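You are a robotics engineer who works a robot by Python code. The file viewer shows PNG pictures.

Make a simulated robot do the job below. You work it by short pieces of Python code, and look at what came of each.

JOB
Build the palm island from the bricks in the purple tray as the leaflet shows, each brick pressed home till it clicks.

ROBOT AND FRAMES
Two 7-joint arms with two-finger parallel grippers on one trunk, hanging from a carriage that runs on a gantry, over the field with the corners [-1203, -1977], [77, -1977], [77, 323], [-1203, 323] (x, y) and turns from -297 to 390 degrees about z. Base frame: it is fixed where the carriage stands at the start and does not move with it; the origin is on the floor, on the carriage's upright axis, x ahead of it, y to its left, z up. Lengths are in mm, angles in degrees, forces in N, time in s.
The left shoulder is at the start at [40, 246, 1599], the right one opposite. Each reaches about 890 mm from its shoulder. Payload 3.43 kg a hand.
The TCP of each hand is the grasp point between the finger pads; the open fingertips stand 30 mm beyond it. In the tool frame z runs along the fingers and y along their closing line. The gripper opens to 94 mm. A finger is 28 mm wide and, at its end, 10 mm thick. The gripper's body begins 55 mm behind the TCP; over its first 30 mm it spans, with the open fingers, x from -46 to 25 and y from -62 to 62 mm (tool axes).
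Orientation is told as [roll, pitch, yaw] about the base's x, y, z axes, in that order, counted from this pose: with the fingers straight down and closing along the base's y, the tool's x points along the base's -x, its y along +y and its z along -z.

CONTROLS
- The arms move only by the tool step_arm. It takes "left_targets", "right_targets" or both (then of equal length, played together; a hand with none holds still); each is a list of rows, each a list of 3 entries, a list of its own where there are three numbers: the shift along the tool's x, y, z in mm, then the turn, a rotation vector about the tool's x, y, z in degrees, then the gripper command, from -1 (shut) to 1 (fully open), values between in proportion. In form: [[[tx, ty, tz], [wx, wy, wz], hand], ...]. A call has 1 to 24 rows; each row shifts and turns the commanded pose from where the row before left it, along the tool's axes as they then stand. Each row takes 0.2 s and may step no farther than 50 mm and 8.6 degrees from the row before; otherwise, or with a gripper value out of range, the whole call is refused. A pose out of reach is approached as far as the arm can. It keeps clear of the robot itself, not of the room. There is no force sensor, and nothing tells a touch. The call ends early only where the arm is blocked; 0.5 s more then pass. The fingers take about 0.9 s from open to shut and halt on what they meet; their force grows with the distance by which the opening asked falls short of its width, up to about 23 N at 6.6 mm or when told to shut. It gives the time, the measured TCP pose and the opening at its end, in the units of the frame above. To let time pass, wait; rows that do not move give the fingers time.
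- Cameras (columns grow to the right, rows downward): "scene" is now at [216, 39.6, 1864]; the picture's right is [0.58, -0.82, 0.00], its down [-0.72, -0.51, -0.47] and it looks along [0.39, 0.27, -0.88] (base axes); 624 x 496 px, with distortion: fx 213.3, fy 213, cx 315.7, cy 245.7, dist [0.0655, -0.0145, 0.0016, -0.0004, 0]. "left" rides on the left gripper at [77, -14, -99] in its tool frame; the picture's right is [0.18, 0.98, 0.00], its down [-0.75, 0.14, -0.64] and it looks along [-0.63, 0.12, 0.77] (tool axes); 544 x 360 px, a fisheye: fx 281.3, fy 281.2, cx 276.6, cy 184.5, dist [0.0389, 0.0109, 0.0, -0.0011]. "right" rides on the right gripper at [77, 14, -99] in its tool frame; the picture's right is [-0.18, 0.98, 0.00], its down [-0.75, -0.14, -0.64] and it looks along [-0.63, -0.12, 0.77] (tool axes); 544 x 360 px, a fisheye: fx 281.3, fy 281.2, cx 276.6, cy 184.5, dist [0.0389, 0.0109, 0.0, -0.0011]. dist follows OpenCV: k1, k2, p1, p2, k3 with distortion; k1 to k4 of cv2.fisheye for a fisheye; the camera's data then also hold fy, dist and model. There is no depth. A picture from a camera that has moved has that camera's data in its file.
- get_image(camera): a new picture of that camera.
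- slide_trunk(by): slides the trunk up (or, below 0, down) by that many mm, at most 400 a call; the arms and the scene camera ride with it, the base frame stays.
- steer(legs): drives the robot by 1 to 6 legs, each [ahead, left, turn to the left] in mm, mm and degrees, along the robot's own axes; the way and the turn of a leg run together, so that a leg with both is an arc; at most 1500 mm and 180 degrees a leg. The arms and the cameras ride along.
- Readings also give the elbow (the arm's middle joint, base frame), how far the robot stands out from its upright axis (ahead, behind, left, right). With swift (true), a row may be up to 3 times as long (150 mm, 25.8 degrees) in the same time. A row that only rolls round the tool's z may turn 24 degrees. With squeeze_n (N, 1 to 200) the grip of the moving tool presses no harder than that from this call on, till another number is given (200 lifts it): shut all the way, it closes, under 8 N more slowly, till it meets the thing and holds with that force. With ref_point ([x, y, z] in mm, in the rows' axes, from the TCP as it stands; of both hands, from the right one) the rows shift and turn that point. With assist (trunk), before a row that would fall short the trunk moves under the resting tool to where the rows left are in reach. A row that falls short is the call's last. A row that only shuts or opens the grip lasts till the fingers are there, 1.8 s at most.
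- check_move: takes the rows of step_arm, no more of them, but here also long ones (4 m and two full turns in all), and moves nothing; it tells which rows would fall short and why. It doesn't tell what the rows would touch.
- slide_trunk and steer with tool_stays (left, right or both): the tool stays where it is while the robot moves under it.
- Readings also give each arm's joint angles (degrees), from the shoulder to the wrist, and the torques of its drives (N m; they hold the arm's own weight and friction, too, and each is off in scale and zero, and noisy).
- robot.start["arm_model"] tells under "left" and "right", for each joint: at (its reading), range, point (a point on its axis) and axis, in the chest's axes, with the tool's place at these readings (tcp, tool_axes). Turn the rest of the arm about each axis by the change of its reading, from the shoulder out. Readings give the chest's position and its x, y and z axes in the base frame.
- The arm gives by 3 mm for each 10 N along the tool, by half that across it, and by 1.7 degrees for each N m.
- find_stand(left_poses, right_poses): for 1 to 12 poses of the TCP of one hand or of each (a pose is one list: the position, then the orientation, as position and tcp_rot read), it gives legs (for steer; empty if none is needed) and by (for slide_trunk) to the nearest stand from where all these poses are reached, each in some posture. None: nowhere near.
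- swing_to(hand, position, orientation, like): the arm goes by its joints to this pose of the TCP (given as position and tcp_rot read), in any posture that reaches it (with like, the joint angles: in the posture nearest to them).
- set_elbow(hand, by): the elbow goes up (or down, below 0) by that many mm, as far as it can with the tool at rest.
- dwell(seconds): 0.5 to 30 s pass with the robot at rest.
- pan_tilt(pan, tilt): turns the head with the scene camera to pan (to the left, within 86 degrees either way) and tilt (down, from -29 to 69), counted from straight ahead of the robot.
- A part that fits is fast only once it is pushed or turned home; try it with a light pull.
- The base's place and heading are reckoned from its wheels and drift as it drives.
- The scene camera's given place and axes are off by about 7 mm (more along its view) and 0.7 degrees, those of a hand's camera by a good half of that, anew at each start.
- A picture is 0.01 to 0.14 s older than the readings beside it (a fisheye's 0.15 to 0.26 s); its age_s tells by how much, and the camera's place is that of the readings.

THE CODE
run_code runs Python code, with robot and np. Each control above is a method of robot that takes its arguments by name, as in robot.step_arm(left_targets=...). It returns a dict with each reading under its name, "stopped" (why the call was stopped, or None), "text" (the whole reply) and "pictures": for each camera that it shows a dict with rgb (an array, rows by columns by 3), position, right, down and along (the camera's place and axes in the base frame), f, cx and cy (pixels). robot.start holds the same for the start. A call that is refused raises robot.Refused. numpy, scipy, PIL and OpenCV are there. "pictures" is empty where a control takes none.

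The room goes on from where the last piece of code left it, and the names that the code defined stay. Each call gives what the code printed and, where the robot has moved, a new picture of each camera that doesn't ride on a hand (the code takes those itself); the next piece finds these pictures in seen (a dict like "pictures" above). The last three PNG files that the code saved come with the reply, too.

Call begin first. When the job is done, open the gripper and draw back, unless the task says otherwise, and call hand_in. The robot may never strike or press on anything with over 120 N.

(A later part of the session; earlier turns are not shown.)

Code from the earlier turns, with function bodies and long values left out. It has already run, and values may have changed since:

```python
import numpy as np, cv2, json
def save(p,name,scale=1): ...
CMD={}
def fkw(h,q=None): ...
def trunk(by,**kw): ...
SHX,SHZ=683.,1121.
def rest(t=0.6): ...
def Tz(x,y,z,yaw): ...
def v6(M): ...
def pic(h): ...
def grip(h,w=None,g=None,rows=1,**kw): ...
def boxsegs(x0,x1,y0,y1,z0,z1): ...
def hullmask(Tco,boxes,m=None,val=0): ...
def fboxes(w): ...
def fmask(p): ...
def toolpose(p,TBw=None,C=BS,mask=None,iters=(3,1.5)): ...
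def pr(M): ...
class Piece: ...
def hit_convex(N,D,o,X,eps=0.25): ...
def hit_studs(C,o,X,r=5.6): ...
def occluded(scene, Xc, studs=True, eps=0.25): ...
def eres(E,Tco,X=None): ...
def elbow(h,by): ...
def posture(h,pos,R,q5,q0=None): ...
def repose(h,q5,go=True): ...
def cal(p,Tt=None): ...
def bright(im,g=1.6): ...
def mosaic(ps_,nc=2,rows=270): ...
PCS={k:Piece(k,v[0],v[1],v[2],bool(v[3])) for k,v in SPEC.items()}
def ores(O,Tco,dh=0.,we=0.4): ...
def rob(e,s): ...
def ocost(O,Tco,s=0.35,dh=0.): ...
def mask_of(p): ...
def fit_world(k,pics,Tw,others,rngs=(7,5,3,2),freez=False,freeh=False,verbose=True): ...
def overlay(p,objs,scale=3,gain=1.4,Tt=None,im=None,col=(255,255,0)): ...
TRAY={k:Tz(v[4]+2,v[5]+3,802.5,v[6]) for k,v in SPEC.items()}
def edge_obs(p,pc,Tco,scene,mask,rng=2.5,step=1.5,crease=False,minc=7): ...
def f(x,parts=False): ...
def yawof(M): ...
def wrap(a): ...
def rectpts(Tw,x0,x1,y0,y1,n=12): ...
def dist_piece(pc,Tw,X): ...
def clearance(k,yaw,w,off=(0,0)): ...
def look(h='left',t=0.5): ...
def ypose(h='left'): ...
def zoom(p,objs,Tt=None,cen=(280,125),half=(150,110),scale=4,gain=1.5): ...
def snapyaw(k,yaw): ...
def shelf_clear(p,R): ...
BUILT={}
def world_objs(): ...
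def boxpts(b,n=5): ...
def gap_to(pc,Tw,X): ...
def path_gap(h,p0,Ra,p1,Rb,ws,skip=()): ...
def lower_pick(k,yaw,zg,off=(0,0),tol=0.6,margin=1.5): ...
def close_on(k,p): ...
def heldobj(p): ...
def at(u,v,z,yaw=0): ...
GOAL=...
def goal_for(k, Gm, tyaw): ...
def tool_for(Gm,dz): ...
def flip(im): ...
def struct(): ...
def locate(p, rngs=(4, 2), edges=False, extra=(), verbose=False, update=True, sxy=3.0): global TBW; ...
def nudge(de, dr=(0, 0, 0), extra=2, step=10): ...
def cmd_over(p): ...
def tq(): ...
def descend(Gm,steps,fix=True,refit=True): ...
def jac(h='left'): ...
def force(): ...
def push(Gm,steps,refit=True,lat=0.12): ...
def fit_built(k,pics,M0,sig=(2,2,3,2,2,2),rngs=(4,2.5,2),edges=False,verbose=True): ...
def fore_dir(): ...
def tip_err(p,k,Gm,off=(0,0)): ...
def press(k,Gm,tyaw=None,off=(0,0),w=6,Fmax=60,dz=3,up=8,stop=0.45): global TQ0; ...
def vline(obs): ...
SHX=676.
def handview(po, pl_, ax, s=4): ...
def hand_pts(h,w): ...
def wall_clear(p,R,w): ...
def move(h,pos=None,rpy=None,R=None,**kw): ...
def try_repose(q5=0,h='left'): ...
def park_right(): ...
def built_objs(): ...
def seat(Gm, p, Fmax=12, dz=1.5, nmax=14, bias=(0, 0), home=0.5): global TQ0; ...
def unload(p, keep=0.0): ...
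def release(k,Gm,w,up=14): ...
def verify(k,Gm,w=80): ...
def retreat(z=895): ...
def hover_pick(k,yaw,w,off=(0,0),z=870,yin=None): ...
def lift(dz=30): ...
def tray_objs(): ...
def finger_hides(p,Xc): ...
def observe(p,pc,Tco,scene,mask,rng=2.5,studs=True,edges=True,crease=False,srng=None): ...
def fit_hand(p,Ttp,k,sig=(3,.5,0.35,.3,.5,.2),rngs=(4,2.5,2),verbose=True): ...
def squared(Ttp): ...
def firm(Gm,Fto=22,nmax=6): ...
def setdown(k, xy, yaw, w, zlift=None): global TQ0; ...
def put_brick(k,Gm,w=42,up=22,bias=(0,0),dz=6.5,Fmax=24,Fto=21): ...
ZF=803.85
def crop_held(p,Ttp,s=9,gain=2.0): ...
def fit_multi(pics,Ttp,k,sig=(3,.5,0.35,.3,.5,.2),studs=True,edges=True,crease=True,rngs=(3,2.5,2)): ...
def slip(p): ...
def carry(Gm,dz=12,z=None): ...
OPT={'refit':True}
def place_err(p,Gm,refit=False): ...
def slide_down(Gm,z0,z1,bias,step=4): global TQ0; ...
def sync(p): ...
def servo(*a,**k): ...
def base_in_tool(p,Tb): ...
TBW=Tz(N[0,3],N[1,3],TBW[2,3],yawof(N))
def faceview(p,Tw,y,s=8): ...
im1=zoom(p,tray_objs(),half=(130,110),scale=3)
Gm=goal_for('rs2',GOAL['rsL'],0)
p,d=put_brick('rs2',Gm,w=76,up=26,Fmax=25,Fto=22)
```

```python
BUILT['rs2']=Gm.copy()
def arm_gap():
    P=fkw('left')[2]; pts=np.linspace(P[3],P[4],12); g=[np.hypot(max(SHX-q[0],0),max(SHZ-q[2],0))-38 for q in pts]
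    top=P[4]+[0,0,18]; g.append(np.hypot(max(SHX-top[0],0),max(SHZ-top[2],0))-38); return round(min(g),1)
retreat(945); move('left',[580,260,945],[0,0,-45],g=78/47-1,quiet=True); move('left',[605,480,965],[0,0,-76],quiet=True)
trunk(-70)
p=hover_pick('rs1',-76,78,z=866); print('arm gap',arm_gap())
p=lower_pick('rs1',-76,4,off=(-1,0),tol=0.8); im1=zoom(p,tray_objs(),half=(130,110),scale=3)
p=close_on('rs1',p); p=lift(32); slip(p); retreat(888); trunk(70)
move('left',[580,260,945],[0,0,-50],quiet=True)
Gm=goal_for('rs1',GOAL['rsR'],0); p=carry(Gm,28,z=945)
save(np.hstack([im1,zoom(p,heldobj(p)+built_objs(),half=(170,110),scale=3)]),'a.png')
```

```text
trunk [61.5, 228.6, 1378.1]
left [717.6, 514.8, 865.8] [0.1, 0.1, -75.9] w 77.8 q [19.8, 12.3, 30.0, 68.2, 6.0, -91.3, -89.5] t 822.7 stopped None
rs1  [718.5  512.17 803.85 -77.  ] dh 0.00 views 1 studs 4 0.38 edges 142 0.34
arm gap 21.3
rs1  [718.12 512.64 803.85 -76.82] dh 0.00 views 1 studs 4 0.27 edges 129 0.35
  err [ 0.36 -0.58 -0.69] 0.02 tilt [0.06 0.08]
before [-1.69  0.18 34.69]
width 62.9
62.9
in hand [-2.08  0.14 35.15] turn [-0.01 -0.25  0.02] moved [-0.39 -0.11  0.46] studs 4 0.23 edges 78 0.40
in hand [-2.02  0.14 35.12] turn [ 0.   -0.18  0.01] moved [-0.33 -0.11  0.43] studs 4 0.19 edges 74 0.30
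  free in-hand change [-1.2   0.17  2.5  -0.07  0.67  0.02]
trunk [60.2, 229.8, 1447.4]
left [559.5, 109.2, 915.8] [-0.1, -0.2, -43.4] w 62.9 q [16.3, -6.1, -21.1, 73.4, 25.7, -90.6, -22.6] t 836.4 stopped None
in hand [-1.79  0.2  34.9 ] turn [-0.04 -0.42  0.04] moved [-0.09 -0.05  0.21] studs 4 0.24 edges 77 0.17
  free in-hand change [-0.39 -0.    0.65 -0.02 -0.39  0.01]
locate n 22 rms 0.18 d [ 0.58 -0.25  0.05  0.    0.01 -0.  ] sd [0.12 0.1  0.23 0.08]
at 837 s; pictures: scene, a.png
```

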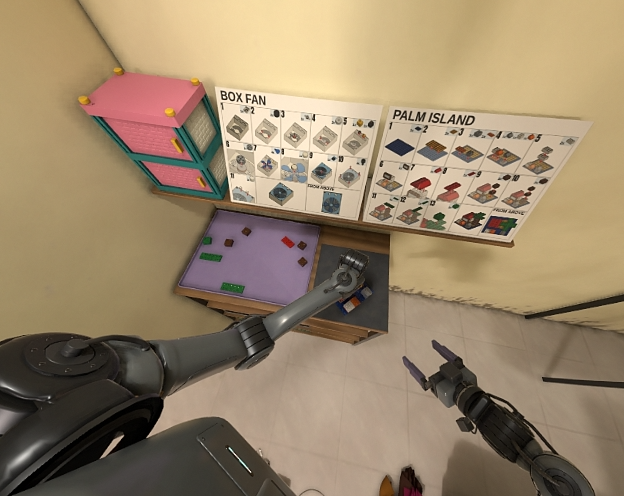

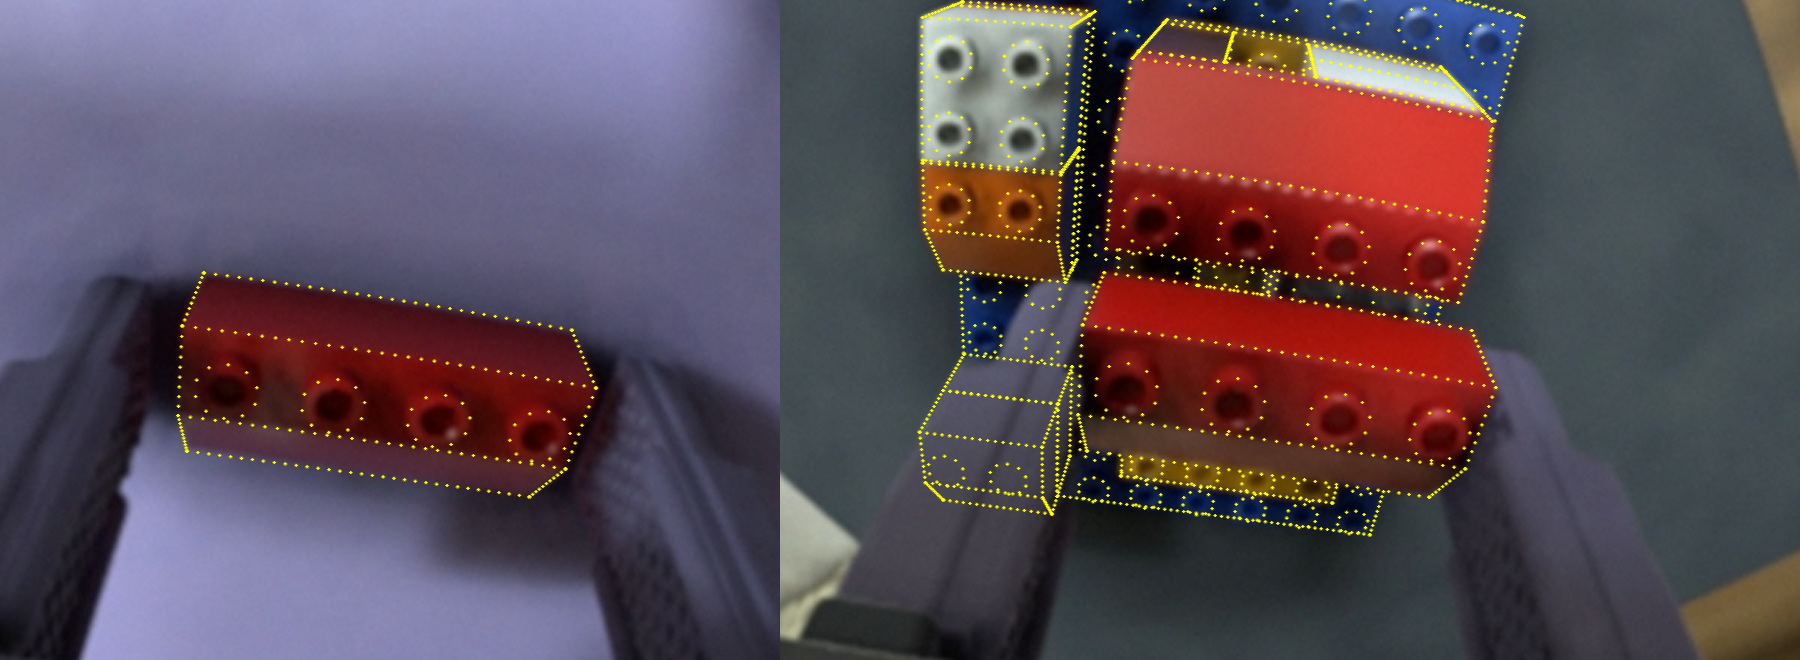

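```python
OPT['refit']=False
p,e,r=slide_down(Gm,24,7,np.array([1.5,0]))
p,e,r=seat(Gm,p,Fmax=25,bias=(.7,0),nmax=24,dz=1.3)
if e[2]<0.9:
    if -force()[2]<22: p,e,r=firm(Gm,22)
    unload(p); rest(); print(force()); p,d=release('rs1',Gm,76,26)
    save(zoom(p,built_objs()+[(PCS['rs1'],TBW@Gm)],half=(200,110),scale=3),'a.png'); print(v6(TBW))
OPT['refit']=True
```

```text
servo 0 e [ 0.32  1.24 27.78] r [-0.01 -0.63 -0.32] n 22 rms 0.13
  servo 3 e [ 1.88 -0.02 23.92] r [ 0.36 -0.25  0.18] n 25 rms 0.15
  down e [ 2.39 -0.52 19.57] F [-0.   -0.33 -0.07]
  down e [ 2.24 -0.58 15.35] F [ 0.05 -0.04  0.31]
  down e [ 1.41  0.28 11.88] F [ 0.11 -0.07  0.02]
  down e [ 0.67 -0.44  7.8 ] F [ 0.02 -0.04  0.24]
  e [0.68 0.35 6.22] r [ 0.31 -0.26  0.16] over 0.9 held [-1.79  0.2  34.9 ] F [ 0.12 -0.33 -0.02]
  e [0.58 0.26 5.06] r [ 0.33 -0.24  0.12] over 0.8 held [-1.79  0.2  34.9 ] F [ 0.18 -0.12 -0.68]
  e [ 0.02 -0.07  4.16] r [ 0.29 -0.25  0.13] over 0.4 held [-1.79  0.2  34.9 ] F [ 0.47  0.11 -1.06]
  e [-0.01  0.    3.96] r [ 0.3  -0.24  0.17] over -0.7 held [-1.79  0.2  34.9 ] F [ 0.82 -0.23 -3.  ]
  e [ 0.03 -0.01  3.64] r [ 0.28 -0.19  0.14] over -1.7 held [-1.79  0.2  34.9 ] F [ 1.89  0.3  -5.63]
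  e [0.02 0.01 3.51] r [ 0.27 -0.36  0.14] over -4.1 held [-1.79  0.2  34.9 ] F [ 1.4   0.02 -9.85]
  e [ 0.05 -0.    2.64] r [ 0.41 -0.31  0.14] over -5.7 held [-1.79  0.2  34.9 ] F [  3.83   0.25 -15.82]
  e [0.03 0.04 0.48] r [ 0.28 -0.48  0.14] over -6.0 held [-1.79  0.2  34.9 ] F [  2.33   0.6  -13.88]
  firm e [0.05 0.01 0.42] over -10.0 held [-1.79  0.2  34.9 ] F [  2.98  -0.62 -23.09]
[-0.95 -1.09 -2.94]
rs1 offset [-0.   -0.    0.16  0.29 -0.39  0.  ] sd [0.05 0.05 0.78 0.32 0.85 0.05] studs 4 0.04
  free fit [-0.2  -0.09  0.23  0.13 -0.07 -0.03]
[560.94  85.58 802.75   0.     0.   -43.18]
at 862 s; pictures: scene, a.png
```

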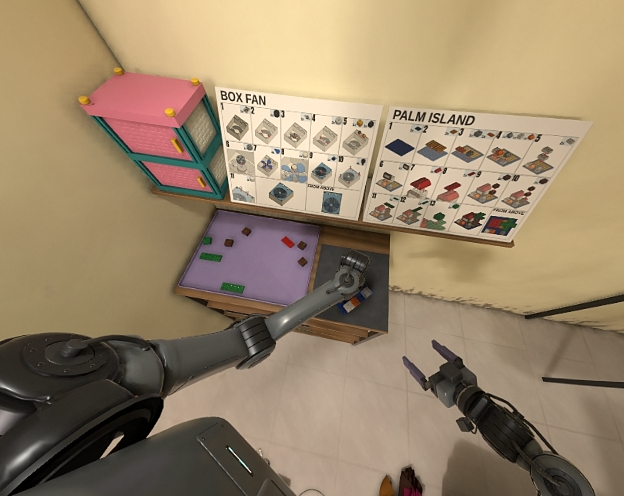

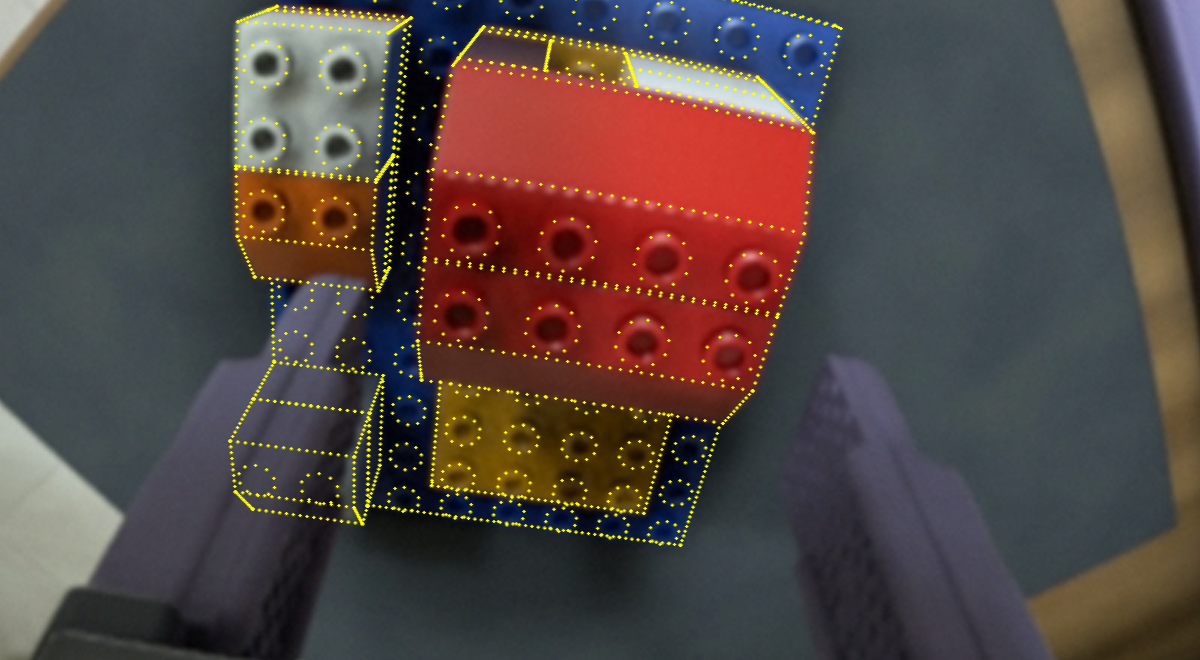

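```python
BUILT['rs1']=Gm.copy()
retreat(945); move('left',[580,260,950],[0,0,10],g=44/47-1,quiet=True); move('left',[605,400,965],[0,0,59],quiet=True)
trunk(-75)
p=hover_pick('rp',59.3,44,z=866); print('arm gap',arm_gap())
p=lower_pick('rp',59.3,1.8,tol=0.7); im1=zoom(p,tray_objs(),half=(130,110),scale=3)
p=close_on('rp',p); p=lift(34); slip(p); retreat(888); trunk(75)
move('left',[580,260,950],[0,0,50],quiet=True)
Gm=goal_for('rp',GOAL['rp'],90); p=carry(Gm,12,z=945)
save(np.hstack([im1,zoom(p,heldobj(p)+built_objs(),half=(170,110),scale=3)]),'a.png')
```

```text
trunk [60.4, 229.1, 1370.9]
like [   3.1     1.11   19.88   99.22    0.   -102.51   64.01] err 0.0 elbow [ 249.8   432.31 1034.45] dev [-0.13 -2.13  0.01] [6.29 0.67 4.27]
left [607.0, 402.1, 891.6] [0.1, 0.3, 59.2] w 43.9 q [2.8, 1.8, 18.5, 99.3, 4.5, -102.7, 60.7] t 870.7 stopped None
left [748.0, 404.4, 866.1] [0.1, 0.3, 59.2] w 43.9 q [26.7, 9.6, 18.7, 61.9, 4.1, -90.2, 58.7] t 873.2 stopped None
rp   [746.02 400.78 803.85  57.9 ] dh 0.00 views 1 studs 8 0.20 edges 112 0.18
arm gap 8.9
rp   [745.98 401.28 803.85  57.82] dh 0.00 views 1 studs 8 0.12 edges 112 0.16
  err [-0.55  0.28 -1.26] -0.27 tilt [-0.17  0.17]
  err [-0.2  -0.55 -0.36] 0.09 tilt [-0.01  0.19]
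before [ 0.46 -0.13 32.16]
width 30.9
30.8
in hand [-0.56  0.3  32.25] turn [-0.11  0.01  0.33] moved [-1.02  0.05  0.09] studs 8 0.32 edges 48 0.36
in hand [-0.51  0.3  32.22] turn [-0.05 -0.11  0.24] moved [-0.98  0.05  0.06] studs 8 0.34 edges 45 0.23
  free in-hand change [-1.35  0.06  0.5  -0.08 -0.49  0.38]
trunk [60.0, 229.1, 1444.7]
left [547.8, 118.2, 916.0] [0.1, -0.3, 47.2] w 30.8 q [13.1, -4.0, -19.4, 78.5, 8.6, -92.3, 83.1] t 887.1 stopped None
in hand [-0.48  0.34 32.15] turn [-0.03 -0.11  0.24] moved [-0.95  0.09 -0.01] studs 8 0.18 edges 41 0.13
  free in-hand change [-1.25  0.19  0.38 -0.03 -0.4   0.34]
locate n 30 rms 0.13 d [-0.46 -0.01  0.28 -0.   -0.01  0.31] sd [0.13 0.15 0.23 0.07]
at 888 s; pictures: scene, a.png
```

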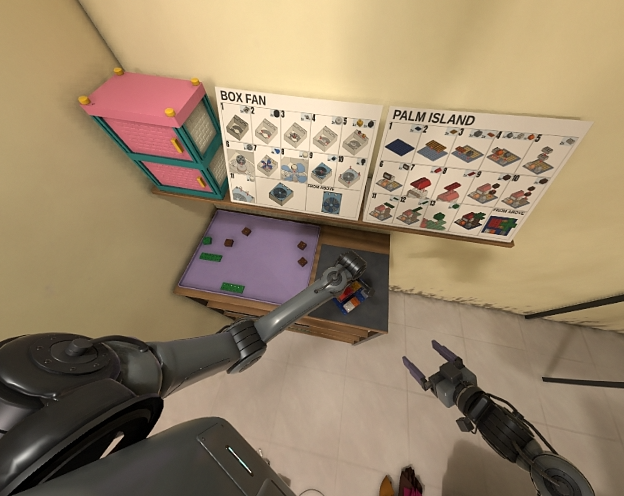

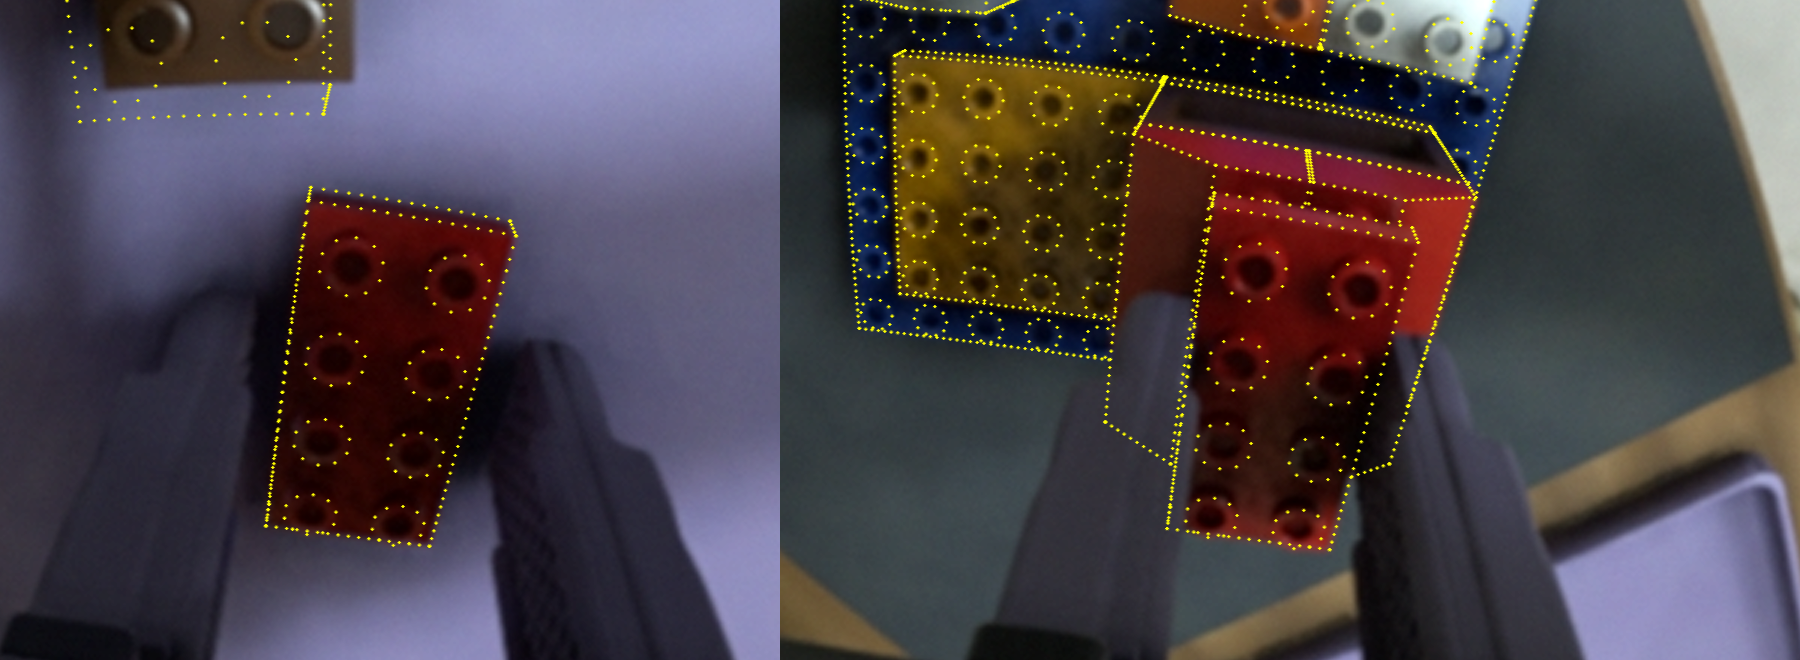

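```python
OPT['refit']=False
p,e,r=servo(Gm,6.5)
p,e,r=seat(Gm,p,Fmax=23,nmax=20)
unload(p); rest(); print(force()); p,d=release('rp',Gm,42,16); OPT['refit']=True
if abs(d[2]-3.2)<1 or abs(d[2])<0.8:
    log=press('rp',Gm,dz=4); p,d=verify('rp',Gm,60)
save(zoom(p,built_objs()+[(PCS['rp'],TBW@Gm)],half=(200,110),scale=3),'a.png'); print(v6(TBW))
```

```text
servo 0 e [-0.35  0.6  12.7 ] r [0.44 0.11 0.52] n 30 rms 0.10
  servo 2 e [0.03 0.23 5.75] r [ 0.12 -0.12  0.01] n 31 rms 0.12
  e [-0.1  -0.38  4.23] r [ 0.14 -0.14  0.2 ] over 0.1 held [-0.48  0.34 32.15] F [ 0.6   0.96 -1.63]
  e [-0.06 -0.27  3.78] r [ 0.03 -0.05  0.18] over -0.9 held [-0.48  0.34 32.15] F [ 2.83  1.6  -5.55]
  e [-0.05 -0.27  3.5 ] r [ 0.02 -0.18  0.22] over -3.1 held [-0.48  0.34 32.15] F [  2.39   1.48 -10.01]
  e [-0.05 -0.32  3.33] r [ 0.02 -0.16  0.22] over -5.5 held [-0.48  0.34 32.15] F [  4.09   2.49 -14.37]
  e [-0.06 -0.31  3.06] r [ 0.08 -0.34  0.21] over -7.7 held [-0.48  0.34 32.15] F [  3.31   1.67 -18.6 ]
  e [-0.14 -0.27  0.77] r [-0.02 -0.7   0.21] over -7.9 held [-0.48  0.34 32.15] F [ -0.44   2.55 -18.54]
  e [-0.11 -0.23  0.29] r [-0.01 -0.69  0.11] over -9.9 held [-0.48  0.34 32.15] F [  0.78   1.13 -23.66]
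[-0.64  1.41 -2.78]
rp offset [-0.    0.01  0.28 -0.81 -0.74 -0.01] sd [0.05 0.05 0.21 0.5  0.46 0.05] studs 8 0.15
  free fit [-0.24  0.22  0.61  0.24 -0.45  0.01]
  tip [0.46 0.12 4.64]
  tip [ 0.37 -0.    1.77] over 0.4 F [ 0.14  0.02 -0.19] n 30
  tip [0.44 0.13 0.26] over -2.1 F [ 2.74  0.1  -7.72] n 30
  tip [0.51 0.11 0.16] over -6.0 F [  4.43   0.1  -17.  ] n 29
  tip [0.52 0.17 0.01] over -9.9 F [  5.37   0.29 -25.59] n 31
  tip [ 0.49  0.2  -0.03] over -13.8 F [  5.06   1.21 -33.81] n 30
  unloaded tip [0.1  0.23 0.11] [-0.65  0.9  -2.58]
rp offset [-0.    0.01 -0.   -0.57 -0.35 -0.01] sd [0.05 0.05 0.21 0.48 0.43 0.05] studs 8 0.09
[560.06  86.35 802.75   0.     0.   -43.58]
at 918 s; pictures: scene, a.png
```

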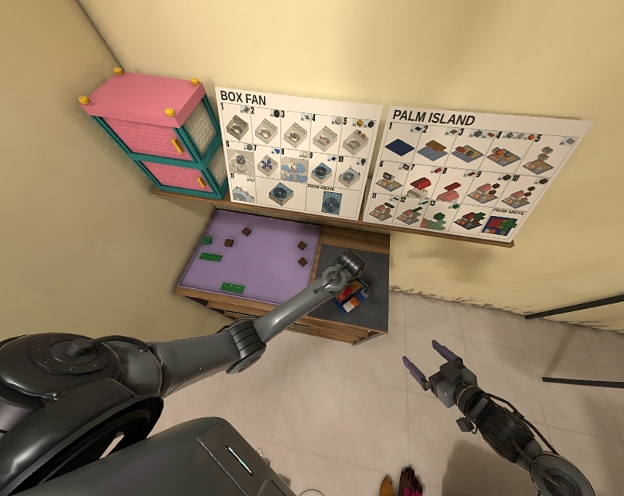

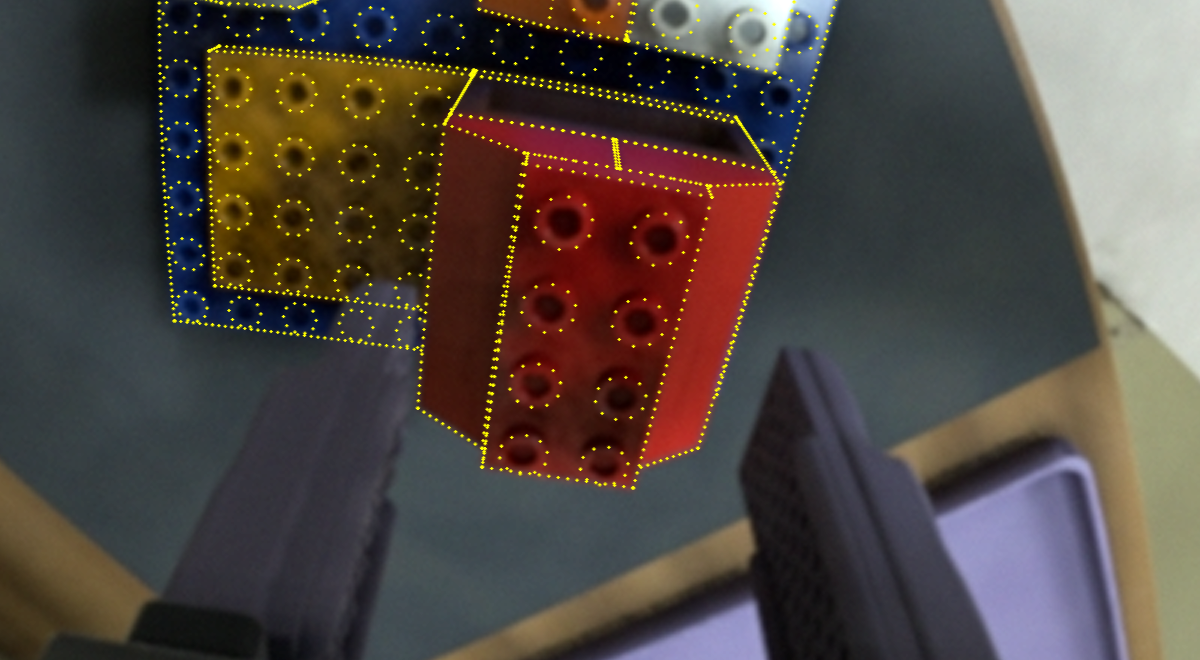

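```python
BUILT['rp']=Gm.copy()
retreat(945); move('left',[585,260,945],[0,0,54],g=44/47-1,quiet=True)
p=hover_pick('b4',54,44,z=866); print('arm gap',arm_gap())
TRAY['b3']=fit_world('b3',[p],TRAY['b3'],TRAY,(9,7,5,3))
p=lower_pick('b4',54,8,tol=0.9); im1=zoom(p,tray_objs(),half=(130,110),scale=3,gain=2)
p=close_on('b4',p); p=lift(28); slip(p); retreat(935)
Gm=goal_for('b4',GOAL['B1'],90); p=carry(Gm,12,z=935)
save(np.hstack([im1,zoom(p,heldobj(p)+built_objs(),half=(170,110),scale=3,gain=2)]),'a.png')
```

```text
left [660.6, 308.4, 867.8] [0.3, -0.4, 53.9] w 43.4 q [16.0, 1.8, 7.9, 67.5, 7.1, -83.6, 63.4] t 923.3 stopped None
b4   [653.06 310.34 803.85 -35.36] dh 0.00 views 1 studs 4 0.28 edges 60 0.32
arm gap 61.7
b3   [740.81 332.13 803.85 -23.84] dh 0.00 views 1 studs 0 0.00 edges 0 0.00
b4   [653.98 309.99 803.85 -35.56] dh 0.00 views 1 studs 4 0.23 edges 49 0.19
  err [-0.89 -0.28 -1.93] -0.29 tilt [ 0.09 -0.23]
  err [-0.07 -0.29  0.9 ] -0.3 tilt [ 0.09 -0.22]
before [ 0.42 -0.17 37.1 ]
width 30.5
30.5
in hand [ 0.05  0.12 37.05] turn [-0.06 -0.1   0.07] moved [-0.37 -0.13 -0.05] studs 4 0.49 edges 5 0.28
in hand [-0.19  0.3  37.08] turn [ 0.01 -0.23  0.02] moved [-0.61  0.05 -0.03] studs 4 0.67 edges 25 0.16
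  free in-hand change [-0.7  -0.02 -0.29 -0.04 -0.91  0.07]
left [605.9, 63.9, 860.9] [-0.1, -0.1, 46.5] w 30.5 q [31.9, -12.1, -12.6, 40.0, 12.1, -73.3, 76.5] t 936.5 stopped None
in hand [ 0.14  0.28 37.06] turn [ 0.   -0.06  0.04] moved [-0.28  0.03 -0.04] studs 3 0.65 edges 13 0.29
  free in-hand change [-0.22 -0.02 -0.4  -0.01 -0.29  0.06]
locate n 27 rms 0.21 d [-0.24 -0.03 -0.23 -0.01  0.01 -0.25] sd [0.1  0.11 0.13 0.07]
at 937 s; pictures: scene, a.png
```

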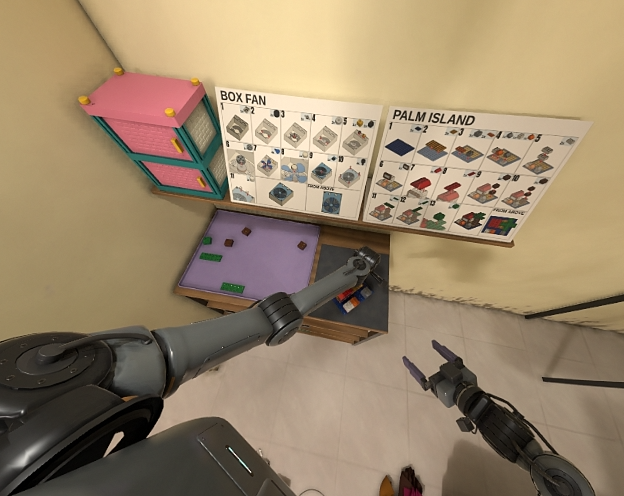

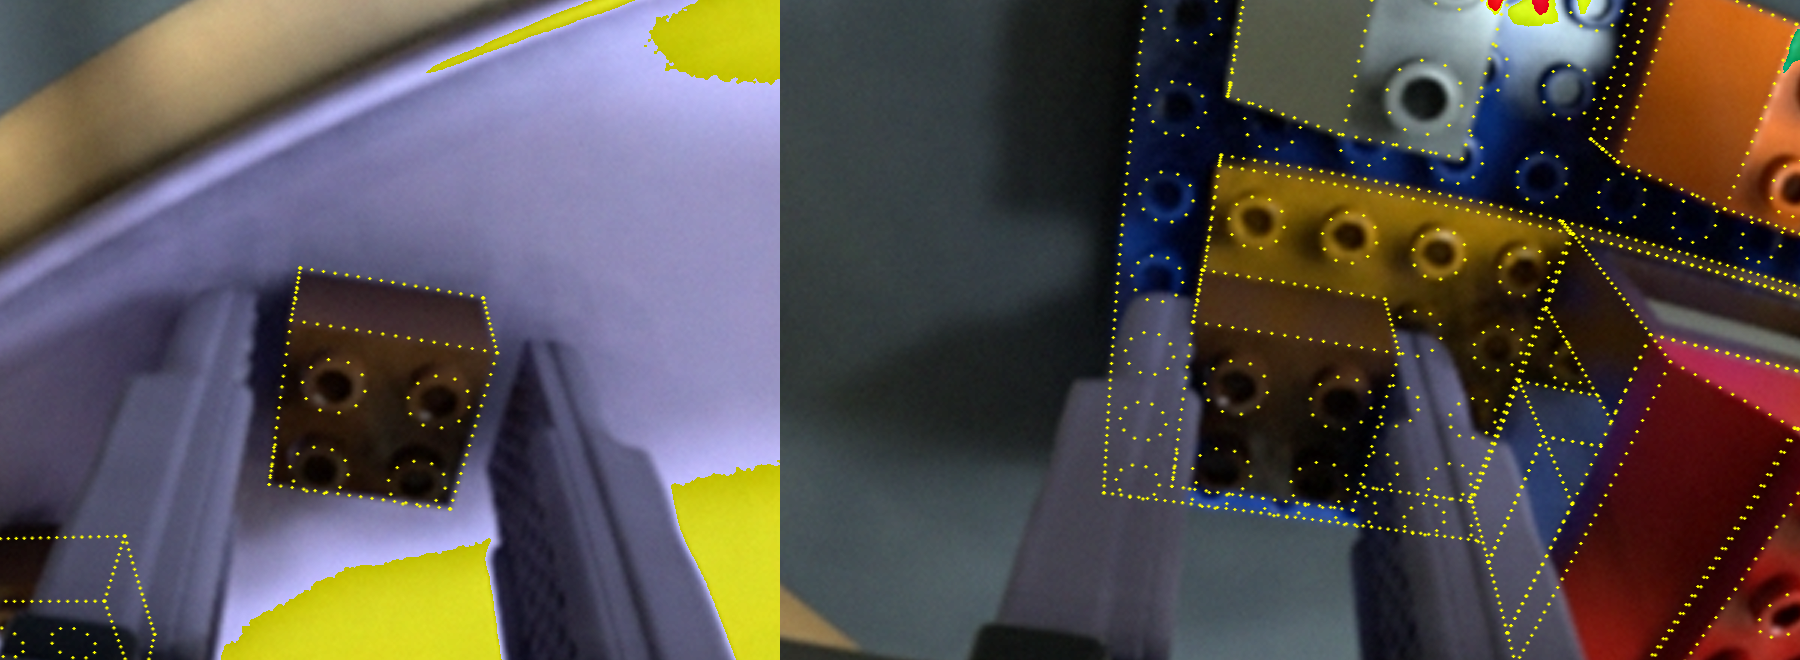

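```python
OPT['refit']=False
p,d=put_brick('b4',Gm,w=42,up=24,Fmax=22,Fto=19)
save(zoom(p,built_objs()+[(PCS['b4'],TBW@Gm)],half=(200,110),scale=3,gain=2.0),'a.png'); print(v6(TBW))
```

```text
servo 0 e [ 0.37 -0.29  9.58] r [ 0.14 -0.09 -0.26] n 27 rms 0.16
  servo 5 e [ 0.24 -0.26  6.3 ] r [ 0.15 -0.03 -0.21] n 26 rms 0.14
  resync [ 0.81 -0.4  -1.05]
  e [-0.66  0.31  4.42] r [ 0.19 -0.02 -0.2 ] over 0.6 held [ 0.14  0.28 37.06] F [0.04 0.28 0.58]
  e [ 0.12 -0.03  3.49] r [ 0.15  0.09 -0.25] over 0.0 held [ 0.14  0.28 37.06] F [ 1.46  0.4  -2.77]
  e [0.08 0.02 3.31] r [ 0.14  0.16 -0.22] over -1.3 held [ 0.14  0.28 37.06] F [ 2.51  0.5  -4.72]
  e [ 0.14 -0.01  1.86] r [ 0.1   0.15 -0.19] over -2.3 held [ 0.14  0.28 37.06] F [ 4.06  0.63 -8.43]
  e [ 0.15 -0.02  0.35] r [ 0.18 -0.   -0.2 ] over -3.3 held [ 0.14  0.28 37.06] F [ 2.35  0.47 -8.35]
  firm e [ 0.13 -0.02  0.37] over -7.4 held [ 0.14  0.28 37.06] F [  4.38   0.54 -17.39]
  firm e [ 0.21 -0.02  0.4 ] over -9.1 held [ 0.14  0.28 37.06] F [  4.27   0.72 -21.12]
  rest force [-0.87  1.8  -2.6 ]
b4 offset [-0.   -0.   -0.16 -0.17  0.11 -0.  ] sd [0.05 0.05 0.62 0.85 0.34 0.05] studs 4 0.06
  free fit [ 0.2  -0.09 -0.04 -0.21 -0.35 -0.5 ]
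[560.62  87.58 802.75   0.     0.   -43.25]
at 957 s; pictures: scene, a.png
```

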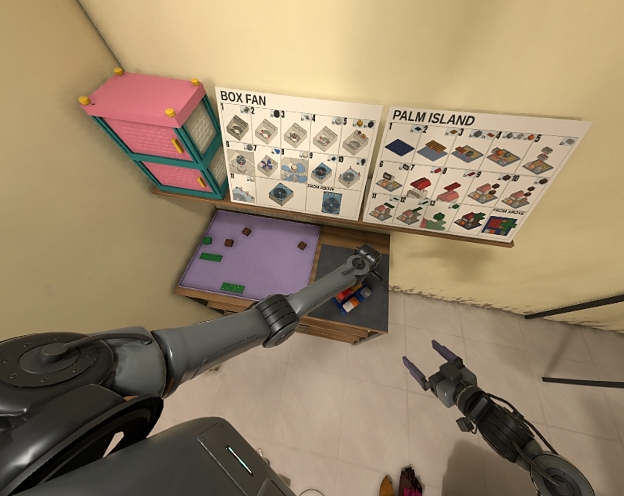

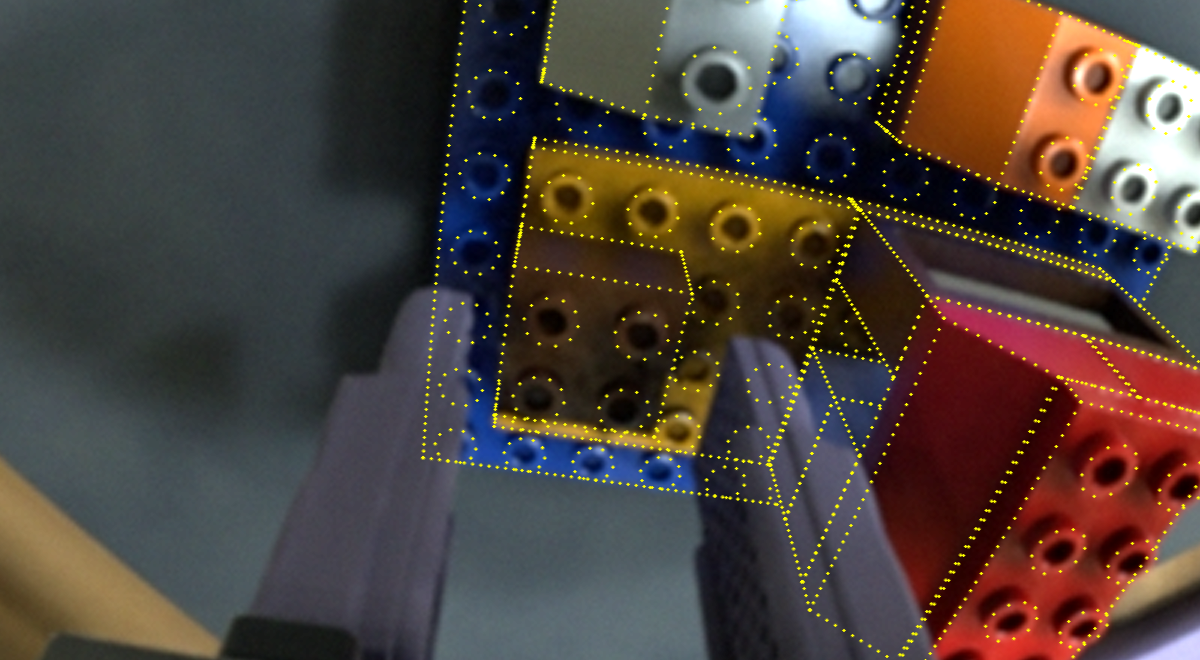

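```python
BUILT['b4']=Gm.copy()
def leave(z=945):
    c=CMD['left'][0]; move('left',[min(c[0],610),c[1],max(z,c[2])],quiet=True,margin=0)
TRAY['b3']=Tz(737,328,ZF,-24)
leave(940); move('left',[600,320,965],[0,0,66],g=46/47-1,quiet=True)
trunk(-75)
p=hover_pick('b3',66,46,z=866); print('arm gap',arm_gap())
p=lower_pick('b3',66,7,tol=0.8); im1=zoom(p,tray_objs(),half=(130,110),scale=3,gain=2.)
p=close_on('b3',p); p=lift(28); slip(p); retreat(888); trunk(70)
move('left',[595,240,945],[0,0,55],quiet=True)
Gm=goal_for('b3',GOAL['B2'],90); p=carry(Gm,12,z=940)
save(np.hstack([im1,zoom(p,heldobj(p)+built_objs(),half=(170,110),scale=3,gain=2.)]),'a.png')
```

```text
trunk [61.1, 229.5, 1370.2]
like [   5.29    0.9     9.66   96.81    0.   -102.16   80.92] err 0.0 elbow [ 260.44  420.6  1035.76] dev [ 0.01 -0.56 -2.08] [ 0.45 -0.02  0.01]
left [608.4, 327.6, 890.9] [0.0, 0.1, 66.0] w 45.7 q [5.4, 2.0, 7.6, 96.5, 6.5, -102.2, 76.5] t 962.7 stopped None
left [738.1, 328.3, 863.8] [0.0, 0.1, 66.0] w 45.7 q [27.9, 5.9, 11.4, 61.2, 5.3, -89.8, 72.5] t 965.2 stopped None
b3   [736.15 329.73 803.85 -23.65] dh 0.00 views 1 studs 4 0.20 edges 12 0.28
arm gap 12.6
b3   [736.43 329.88 803.85 -23.53] dh 0.00 views 1 studs 4 0.06 edges 3 0.13
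  err [ 0.14  0.36 -0.7 ] -0.07 tilt [0.03 0.13]
before [-0.48 -0.   37.7 ]
width 30.4
30.4
in hand [-0.6   0.13 37.68] turn [-0.02 -0.1   0.04] moved [-0.12 -0.12 -0.02] studs 4 0.29 edges 0 0.00
in hand [-0.84  0.21 37.64] turn [-0.01 -0.2   0.05] moved [-0.36 -0.04 -0.06] studs 4 0.46 edges 16 0.09
  free in-hand change [-0.35 -0.18 -0.57 -0.02 -1.17  0.07]
trunk [61.3, 230.3, 1437.8]
left [605.7, 64.8, 882.2] [-0.1, -0.2, 46.4] w 30.4 q [29.1, -10.3, -15.2, 50.1, 9.0, -80.5, 80.4] t 978.2 stopped None
in hand [-0.8   0.11 37.69] turn [-0.03 -0.11  0.02] moved [-0.33 -0.14 -0.01] studs 4 0.15 edges 6 0.11
  free in-hand change [-0.58 -0.12  0.12 -0.04 -0.48  0.05]
locate n 31 rms 0.20 d [-0.22  0.69  0.57 -0.02  0.04 -0.07] sd [0.09 0.12 0.13 0.07]
at 979 s; pictures: scene, a.png
```

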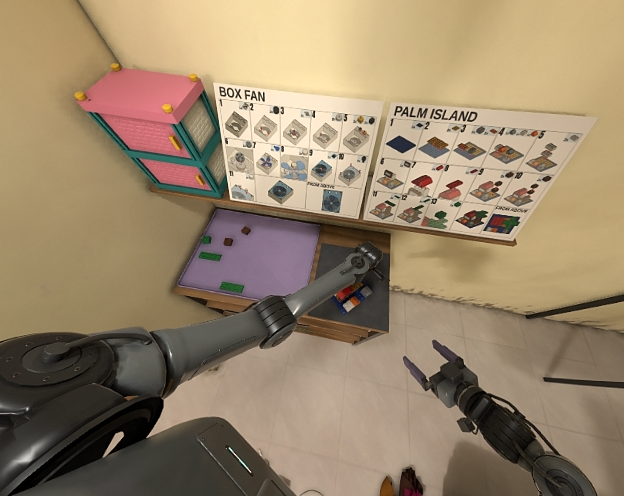

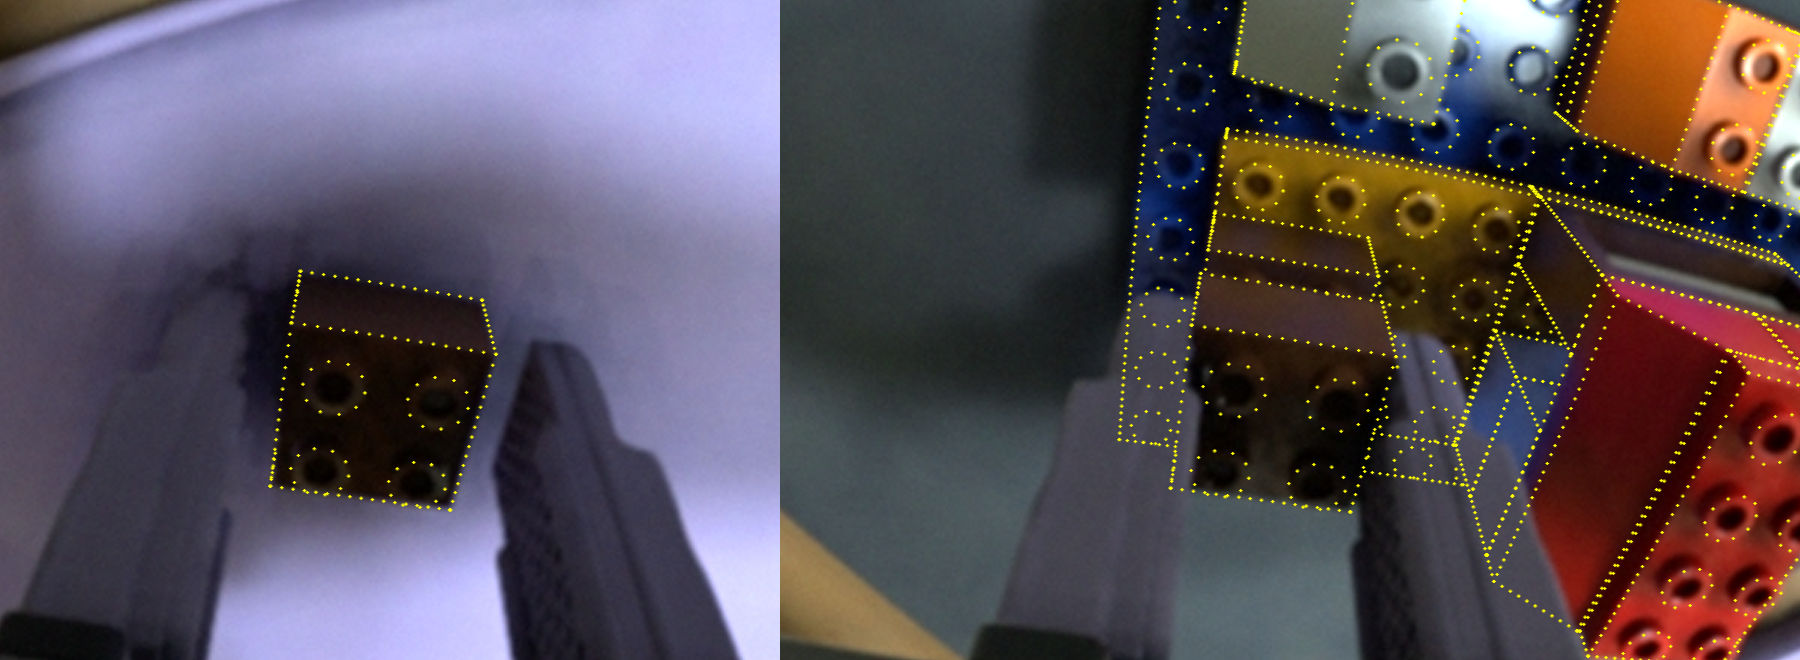

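```python
p,d=put_brick('b3',Gm,w=42,up=24,Fmax=22,Fto=19)
save(zoom(p,built_objs()+[(PCS['b3'],TBW@Gm)],half=(160,110),scale=3,gain=2.0),'a.png'); print(v6(TBW))
```

```text
servo 0 e [ 0.64 -0.08 11.56] r [ 0.37 -0.06 -0.39] n 31 rms 0.16
  servo 5 e [-0.27 -0.43  7.04] r [ 0.25 -0.03  0.12] n 30 rms 0.18
  e [-0.36 -0.42  4.88] r [ 0.23 -0.02  0.12] over 0.5 held [-0.8   0.11 37.69] F [ 0.03 -0.09 -0.36]
  e [0.25 0.12 3.48] r [0.11 0.04 0.22] over 0.4 held [-0.8   0.11 37.69] F [ 0.45  0.53 -1.5 ]
  e [0.22 0.15 3.34] r [0.12 0.05 0.22] over -0.9 held [-0.8   0.11 37.69] F [ 1.14  0.48 -2.93]
  e [0.32 0.1  3.16] r [ 0.08 -0.01  0.16] over -2.3 held [-0.8   0.11 37.69] F [ 1.71  1.51 -7.12]
  e [0.38 0.03 2.05] r [0.27 0.11 0.18] over -3.7 held [-0.8   0.11 37.69] F [ 3.3  -0.16 -9.75]
  e [0.37 0.03 0.24] r [ 0.23 -0.01  0.12] over -4.3 held [-0.8   0.11 37.69] F [ 2.15  0.48 -9.58]
  firm e [ 0.41 -0.    0.22] over -8.3 held [-0.8   0.11 37.69] F [  2.47   1.53 -17.65]
  firm e [0.42 0.01 0.2 ] over -9.9 held [-0.8   0.11 37.69] F [  4.79   1.71 -22.76]
  rest force [-0.13 -0.48  0.61]
b3 offset [-0.   -0.    0.93  1.17  0.39 -0.  ] sd [0.05 0.05 0.7  0.91 0.41 0.05] studs 4 0.22
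  free fit [ 0.3   0.05  0.81  1.07 -0.37 -1.  ]
[560.02  87.71 802.75   0.     0.   -43.14]
at 999 s; pictures: scene, a.png
```

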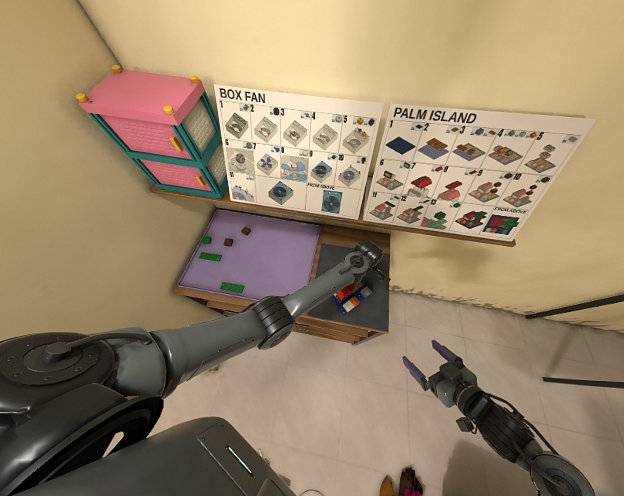

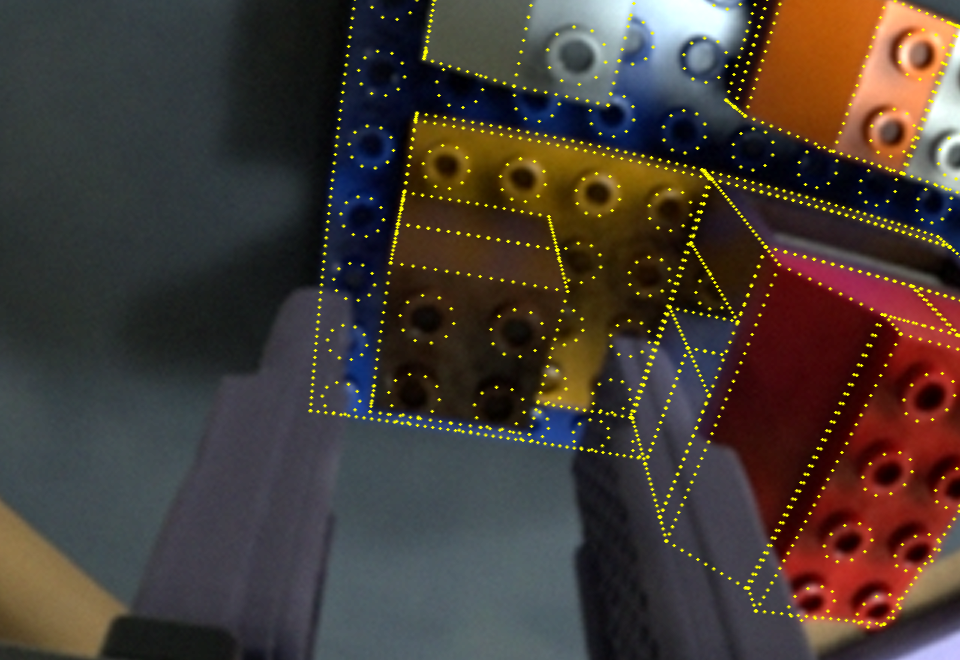

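```python
BUILT['b3']=Gm.copy()
leave(945); move('left',[600,320,965],[0,0,40],g=46/47-1,quiet=True); move('left',[606,660,975],[0,0,4],quiet=True)
trunk(-80)
p=hover_pick('b2',4,46,z=866); print('arm gap',arm_gap())
p=lower_pick('b2',4,7,tol=0.8); im1=zoom(p,tray_objs(),half=(200,110),scale=3,gain=2.)
for k in ('b1','gb'): TRAY[k]=fit_world(k,[p],TRAY[k],TRAY,(9,7,5,3))
p=close_on('b2',p); p=lift(28); slip(p); retreat(888); trunk(80)
move('left',[600,400,960],[0,0,35],quiet=True); move('left',[595,240,950],[0,0,45],quiet=True)
Gm=goal_for('b2',GOAL['B3'],90); p=carry(Gm,12,z=945)
save(np.hstack([im1,zoom(p,heldobj(p)+built_objs(),half=(130,110),scale=3,gain=2.)]),'a.png')
```

```text
Traceback (most recent call last):
  File "code103", line 3, in <module>
    leave(945); move('left',[600,320,965],[0,0,40],g=46/47-1,quiet=True); move('left',[606,660,975],[0,0,4],quiet=True)
                                                                          ~~~~^^^^^^^^^^^^^^^^^^^^^^^^^^^^^^^^^^^^^^^^^
  File "code55", line 19, in move
    return _move2(h,p1,R=Rb,**kw)
  File "code42", line 45, in move
    return _move(h,p1,R=Rb,**kw)
  File "code18", line 13, in move
    if 'every row is in reach' not in t: raise RuntimeError('check: '+t)
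                                         ^^^^^^^^^^^^^^^^^^^^^^^^^^^^^^^
RuntimeError: check: left hand would fall short: row 7, 8, 9 (row 7: the arm would meet the robot's body; short by 29.0 mm and 3.0 degrees; another posture of the arm reaches the last pose; with assist the robot looks for a place from which the rows are in reach)
at 1002 s; pictures: scene
```

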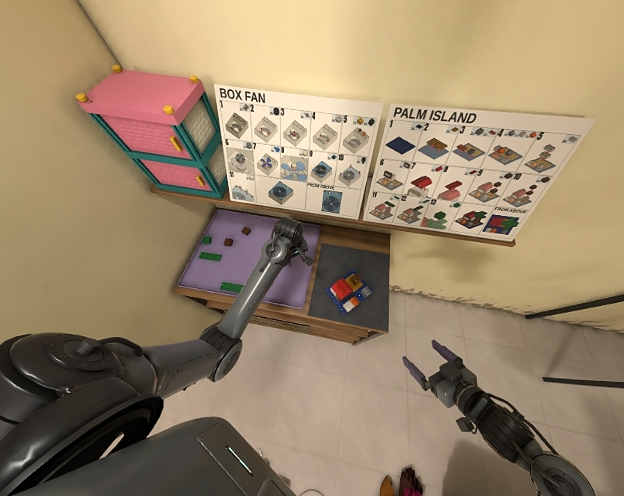

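```python
move('left',[606,660,975],[0,0,94],quiet=True)
trunk(-80)
p=hover_pick('b2',94,46,z=866); print('arm gap',arm_gap())
p=lower_pick('b2',94,7,tol=0.8); im1=zoom(p,tray_objs(),half=(200,110),scale=3,gain=2.)
for k in ('b1','gb'): TRAY[k]=fit_world(k,[p],TRAY[k],TRAY,(9,7,5,3))
p=close_on('b2',p); p=lift(28); slip(p); retreat(888); trunk(80)
move('left',[600,400,960],[0,0,65],quiet=True); move('left',[595,240,950],[0,0,50],quiet=True)
Gm=goal_for('b2',GOAL['B3'],90); p=carry(Gm,12,z=945)
save(np.hstack([im1,zoom(p,heldobj(p)+built_objs(),half=(130,110),scale=3,gain=2.)]),'a.png')
```

```text
trunk [59.7, 229.9, 1360.6]
like [   8.33   11.49   53.69   88.58    0.   -102.74   64.09] err 0.0 elbow [ 296.62  493.52 1039.71] dev [-0.92  0.03 -0.69] [ 0.01  0.25 -0.02]
left [607.2, 672.3, 899.4] [-0.1, 0.0, 94.0] w 45.4 q [7.9, 11.6, 52.9, 88.8, 3.1, -102.8, 61.9] t 1007.3 stopped None
left [687.8, 673.9, 864.0] [0.0, 0.0, 94.2] w 45.4 q [18.2, 20.4, 46.5, 65.1, 4.6, -92.1, 64.4] t 1009.6 stopped None
b2   [688.44 671.14 803.85   3.63] dh 0.00 views 1 studs 4 0.16 edges 33 0.39
arm gap 37.5
b2   [688.08 672.55 803.85   4.  ] dh 0.00 views 1 studs 4 0.11 edges 10 0.20
  err [-0.65  1.57 -1.56] 0.34 tilt [-0.15  0.01]
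  err [-0.26 -0.54  0.9 ] -0.12 tilt [-0.12  0.05]
  err [ 0.71 -0.23  0.02] -0.42 tilt [-0.11  0.  ]
Traceback (most recent call last):
  File "code104", line 6, in <module>
    for k in ('b1','gb'): TRAY[k]=fit_world(k,[p],TRAY[k],TRAY,(9,7,5,3))
                                  ~~~~~~~~~^^^^^^^^^^^^^^^^^^^^^^^^^^^^^^
  File "code37", line 51, in fit_world
    rs=[ores(O,Tc@Tw,dh) for O,Tc in obs]; a=np.concatenate([r[0] for r in rs]);b=np.concatenate([r[1] for r in rs])
                                             ~~~~~~~~~~~~~~^^^^^^^^^^^^^^^^^^^^
ValueError: need at least one array to concatenate
at 1015 s; pictures: scene
```

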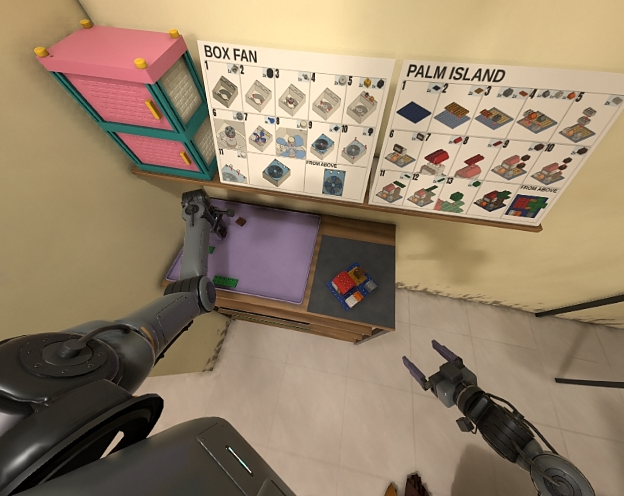

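```python
p=close_on('b2',p); p=lift(28); slip(p); retreat(888); trunk(80)
move('left',[600,400,960],[0,0,65],quiet=True); move('left',[595,240,950],[0,0,50],quiet=True)
Gm=goal_for('b2',GOAL['B3'],90); p=carry(Gm,12,z=945)
save(np.hstack([im1,zoom(p,heldobj(p)+built_objs(),half=(130,110),scale=3,gain=2.)]),'a.png')
```

```text
before [ 0.28 -0.63 36.98]
width 30.7
30.7
in hand [-0.66  0.33 36.99] turn [ 0.03 -0.12 -0.02] moved [-0.93  0.08  0.01] studs 4 0.17 edges 4 0.23
in hand [-0.68  0.38 36.94] turn [ 0.03 -0.16 -0.01] moved [-0.95  0.13 -0.04] studs 4 0.18 edges 1 0.55
  free in-hand change [-1.22  0.11 -0.11  0.07 -0.84 -0.03]
trunk [59.3, 230.1, 1440.3]
left [606.9, 66.2, 905.0] [0.1, 0.2, 47.1] w 30.6 q [28.5, -9.1, -15.2, 54.4, 3.5, -84.5, 86.0] t 1026.7 stopped None
in hand [ 1.78 -0.06 37.15] turn [-0.02 -0.26 -0.  ] moved [ 1.51 -0.31  0.17] studs 4 0.36 edges 29 0.31
  free in-hand change [-0.1  -0.17  2.39 -0.01 -0.55  0.01]
locate n 32 rms 0.16 d [-0.73  0.17 -0.01  0.    0.02  0.15] sd [0.11 0.13 0.15 0.07]
at 1027 s; pictures: scene, a.png
```

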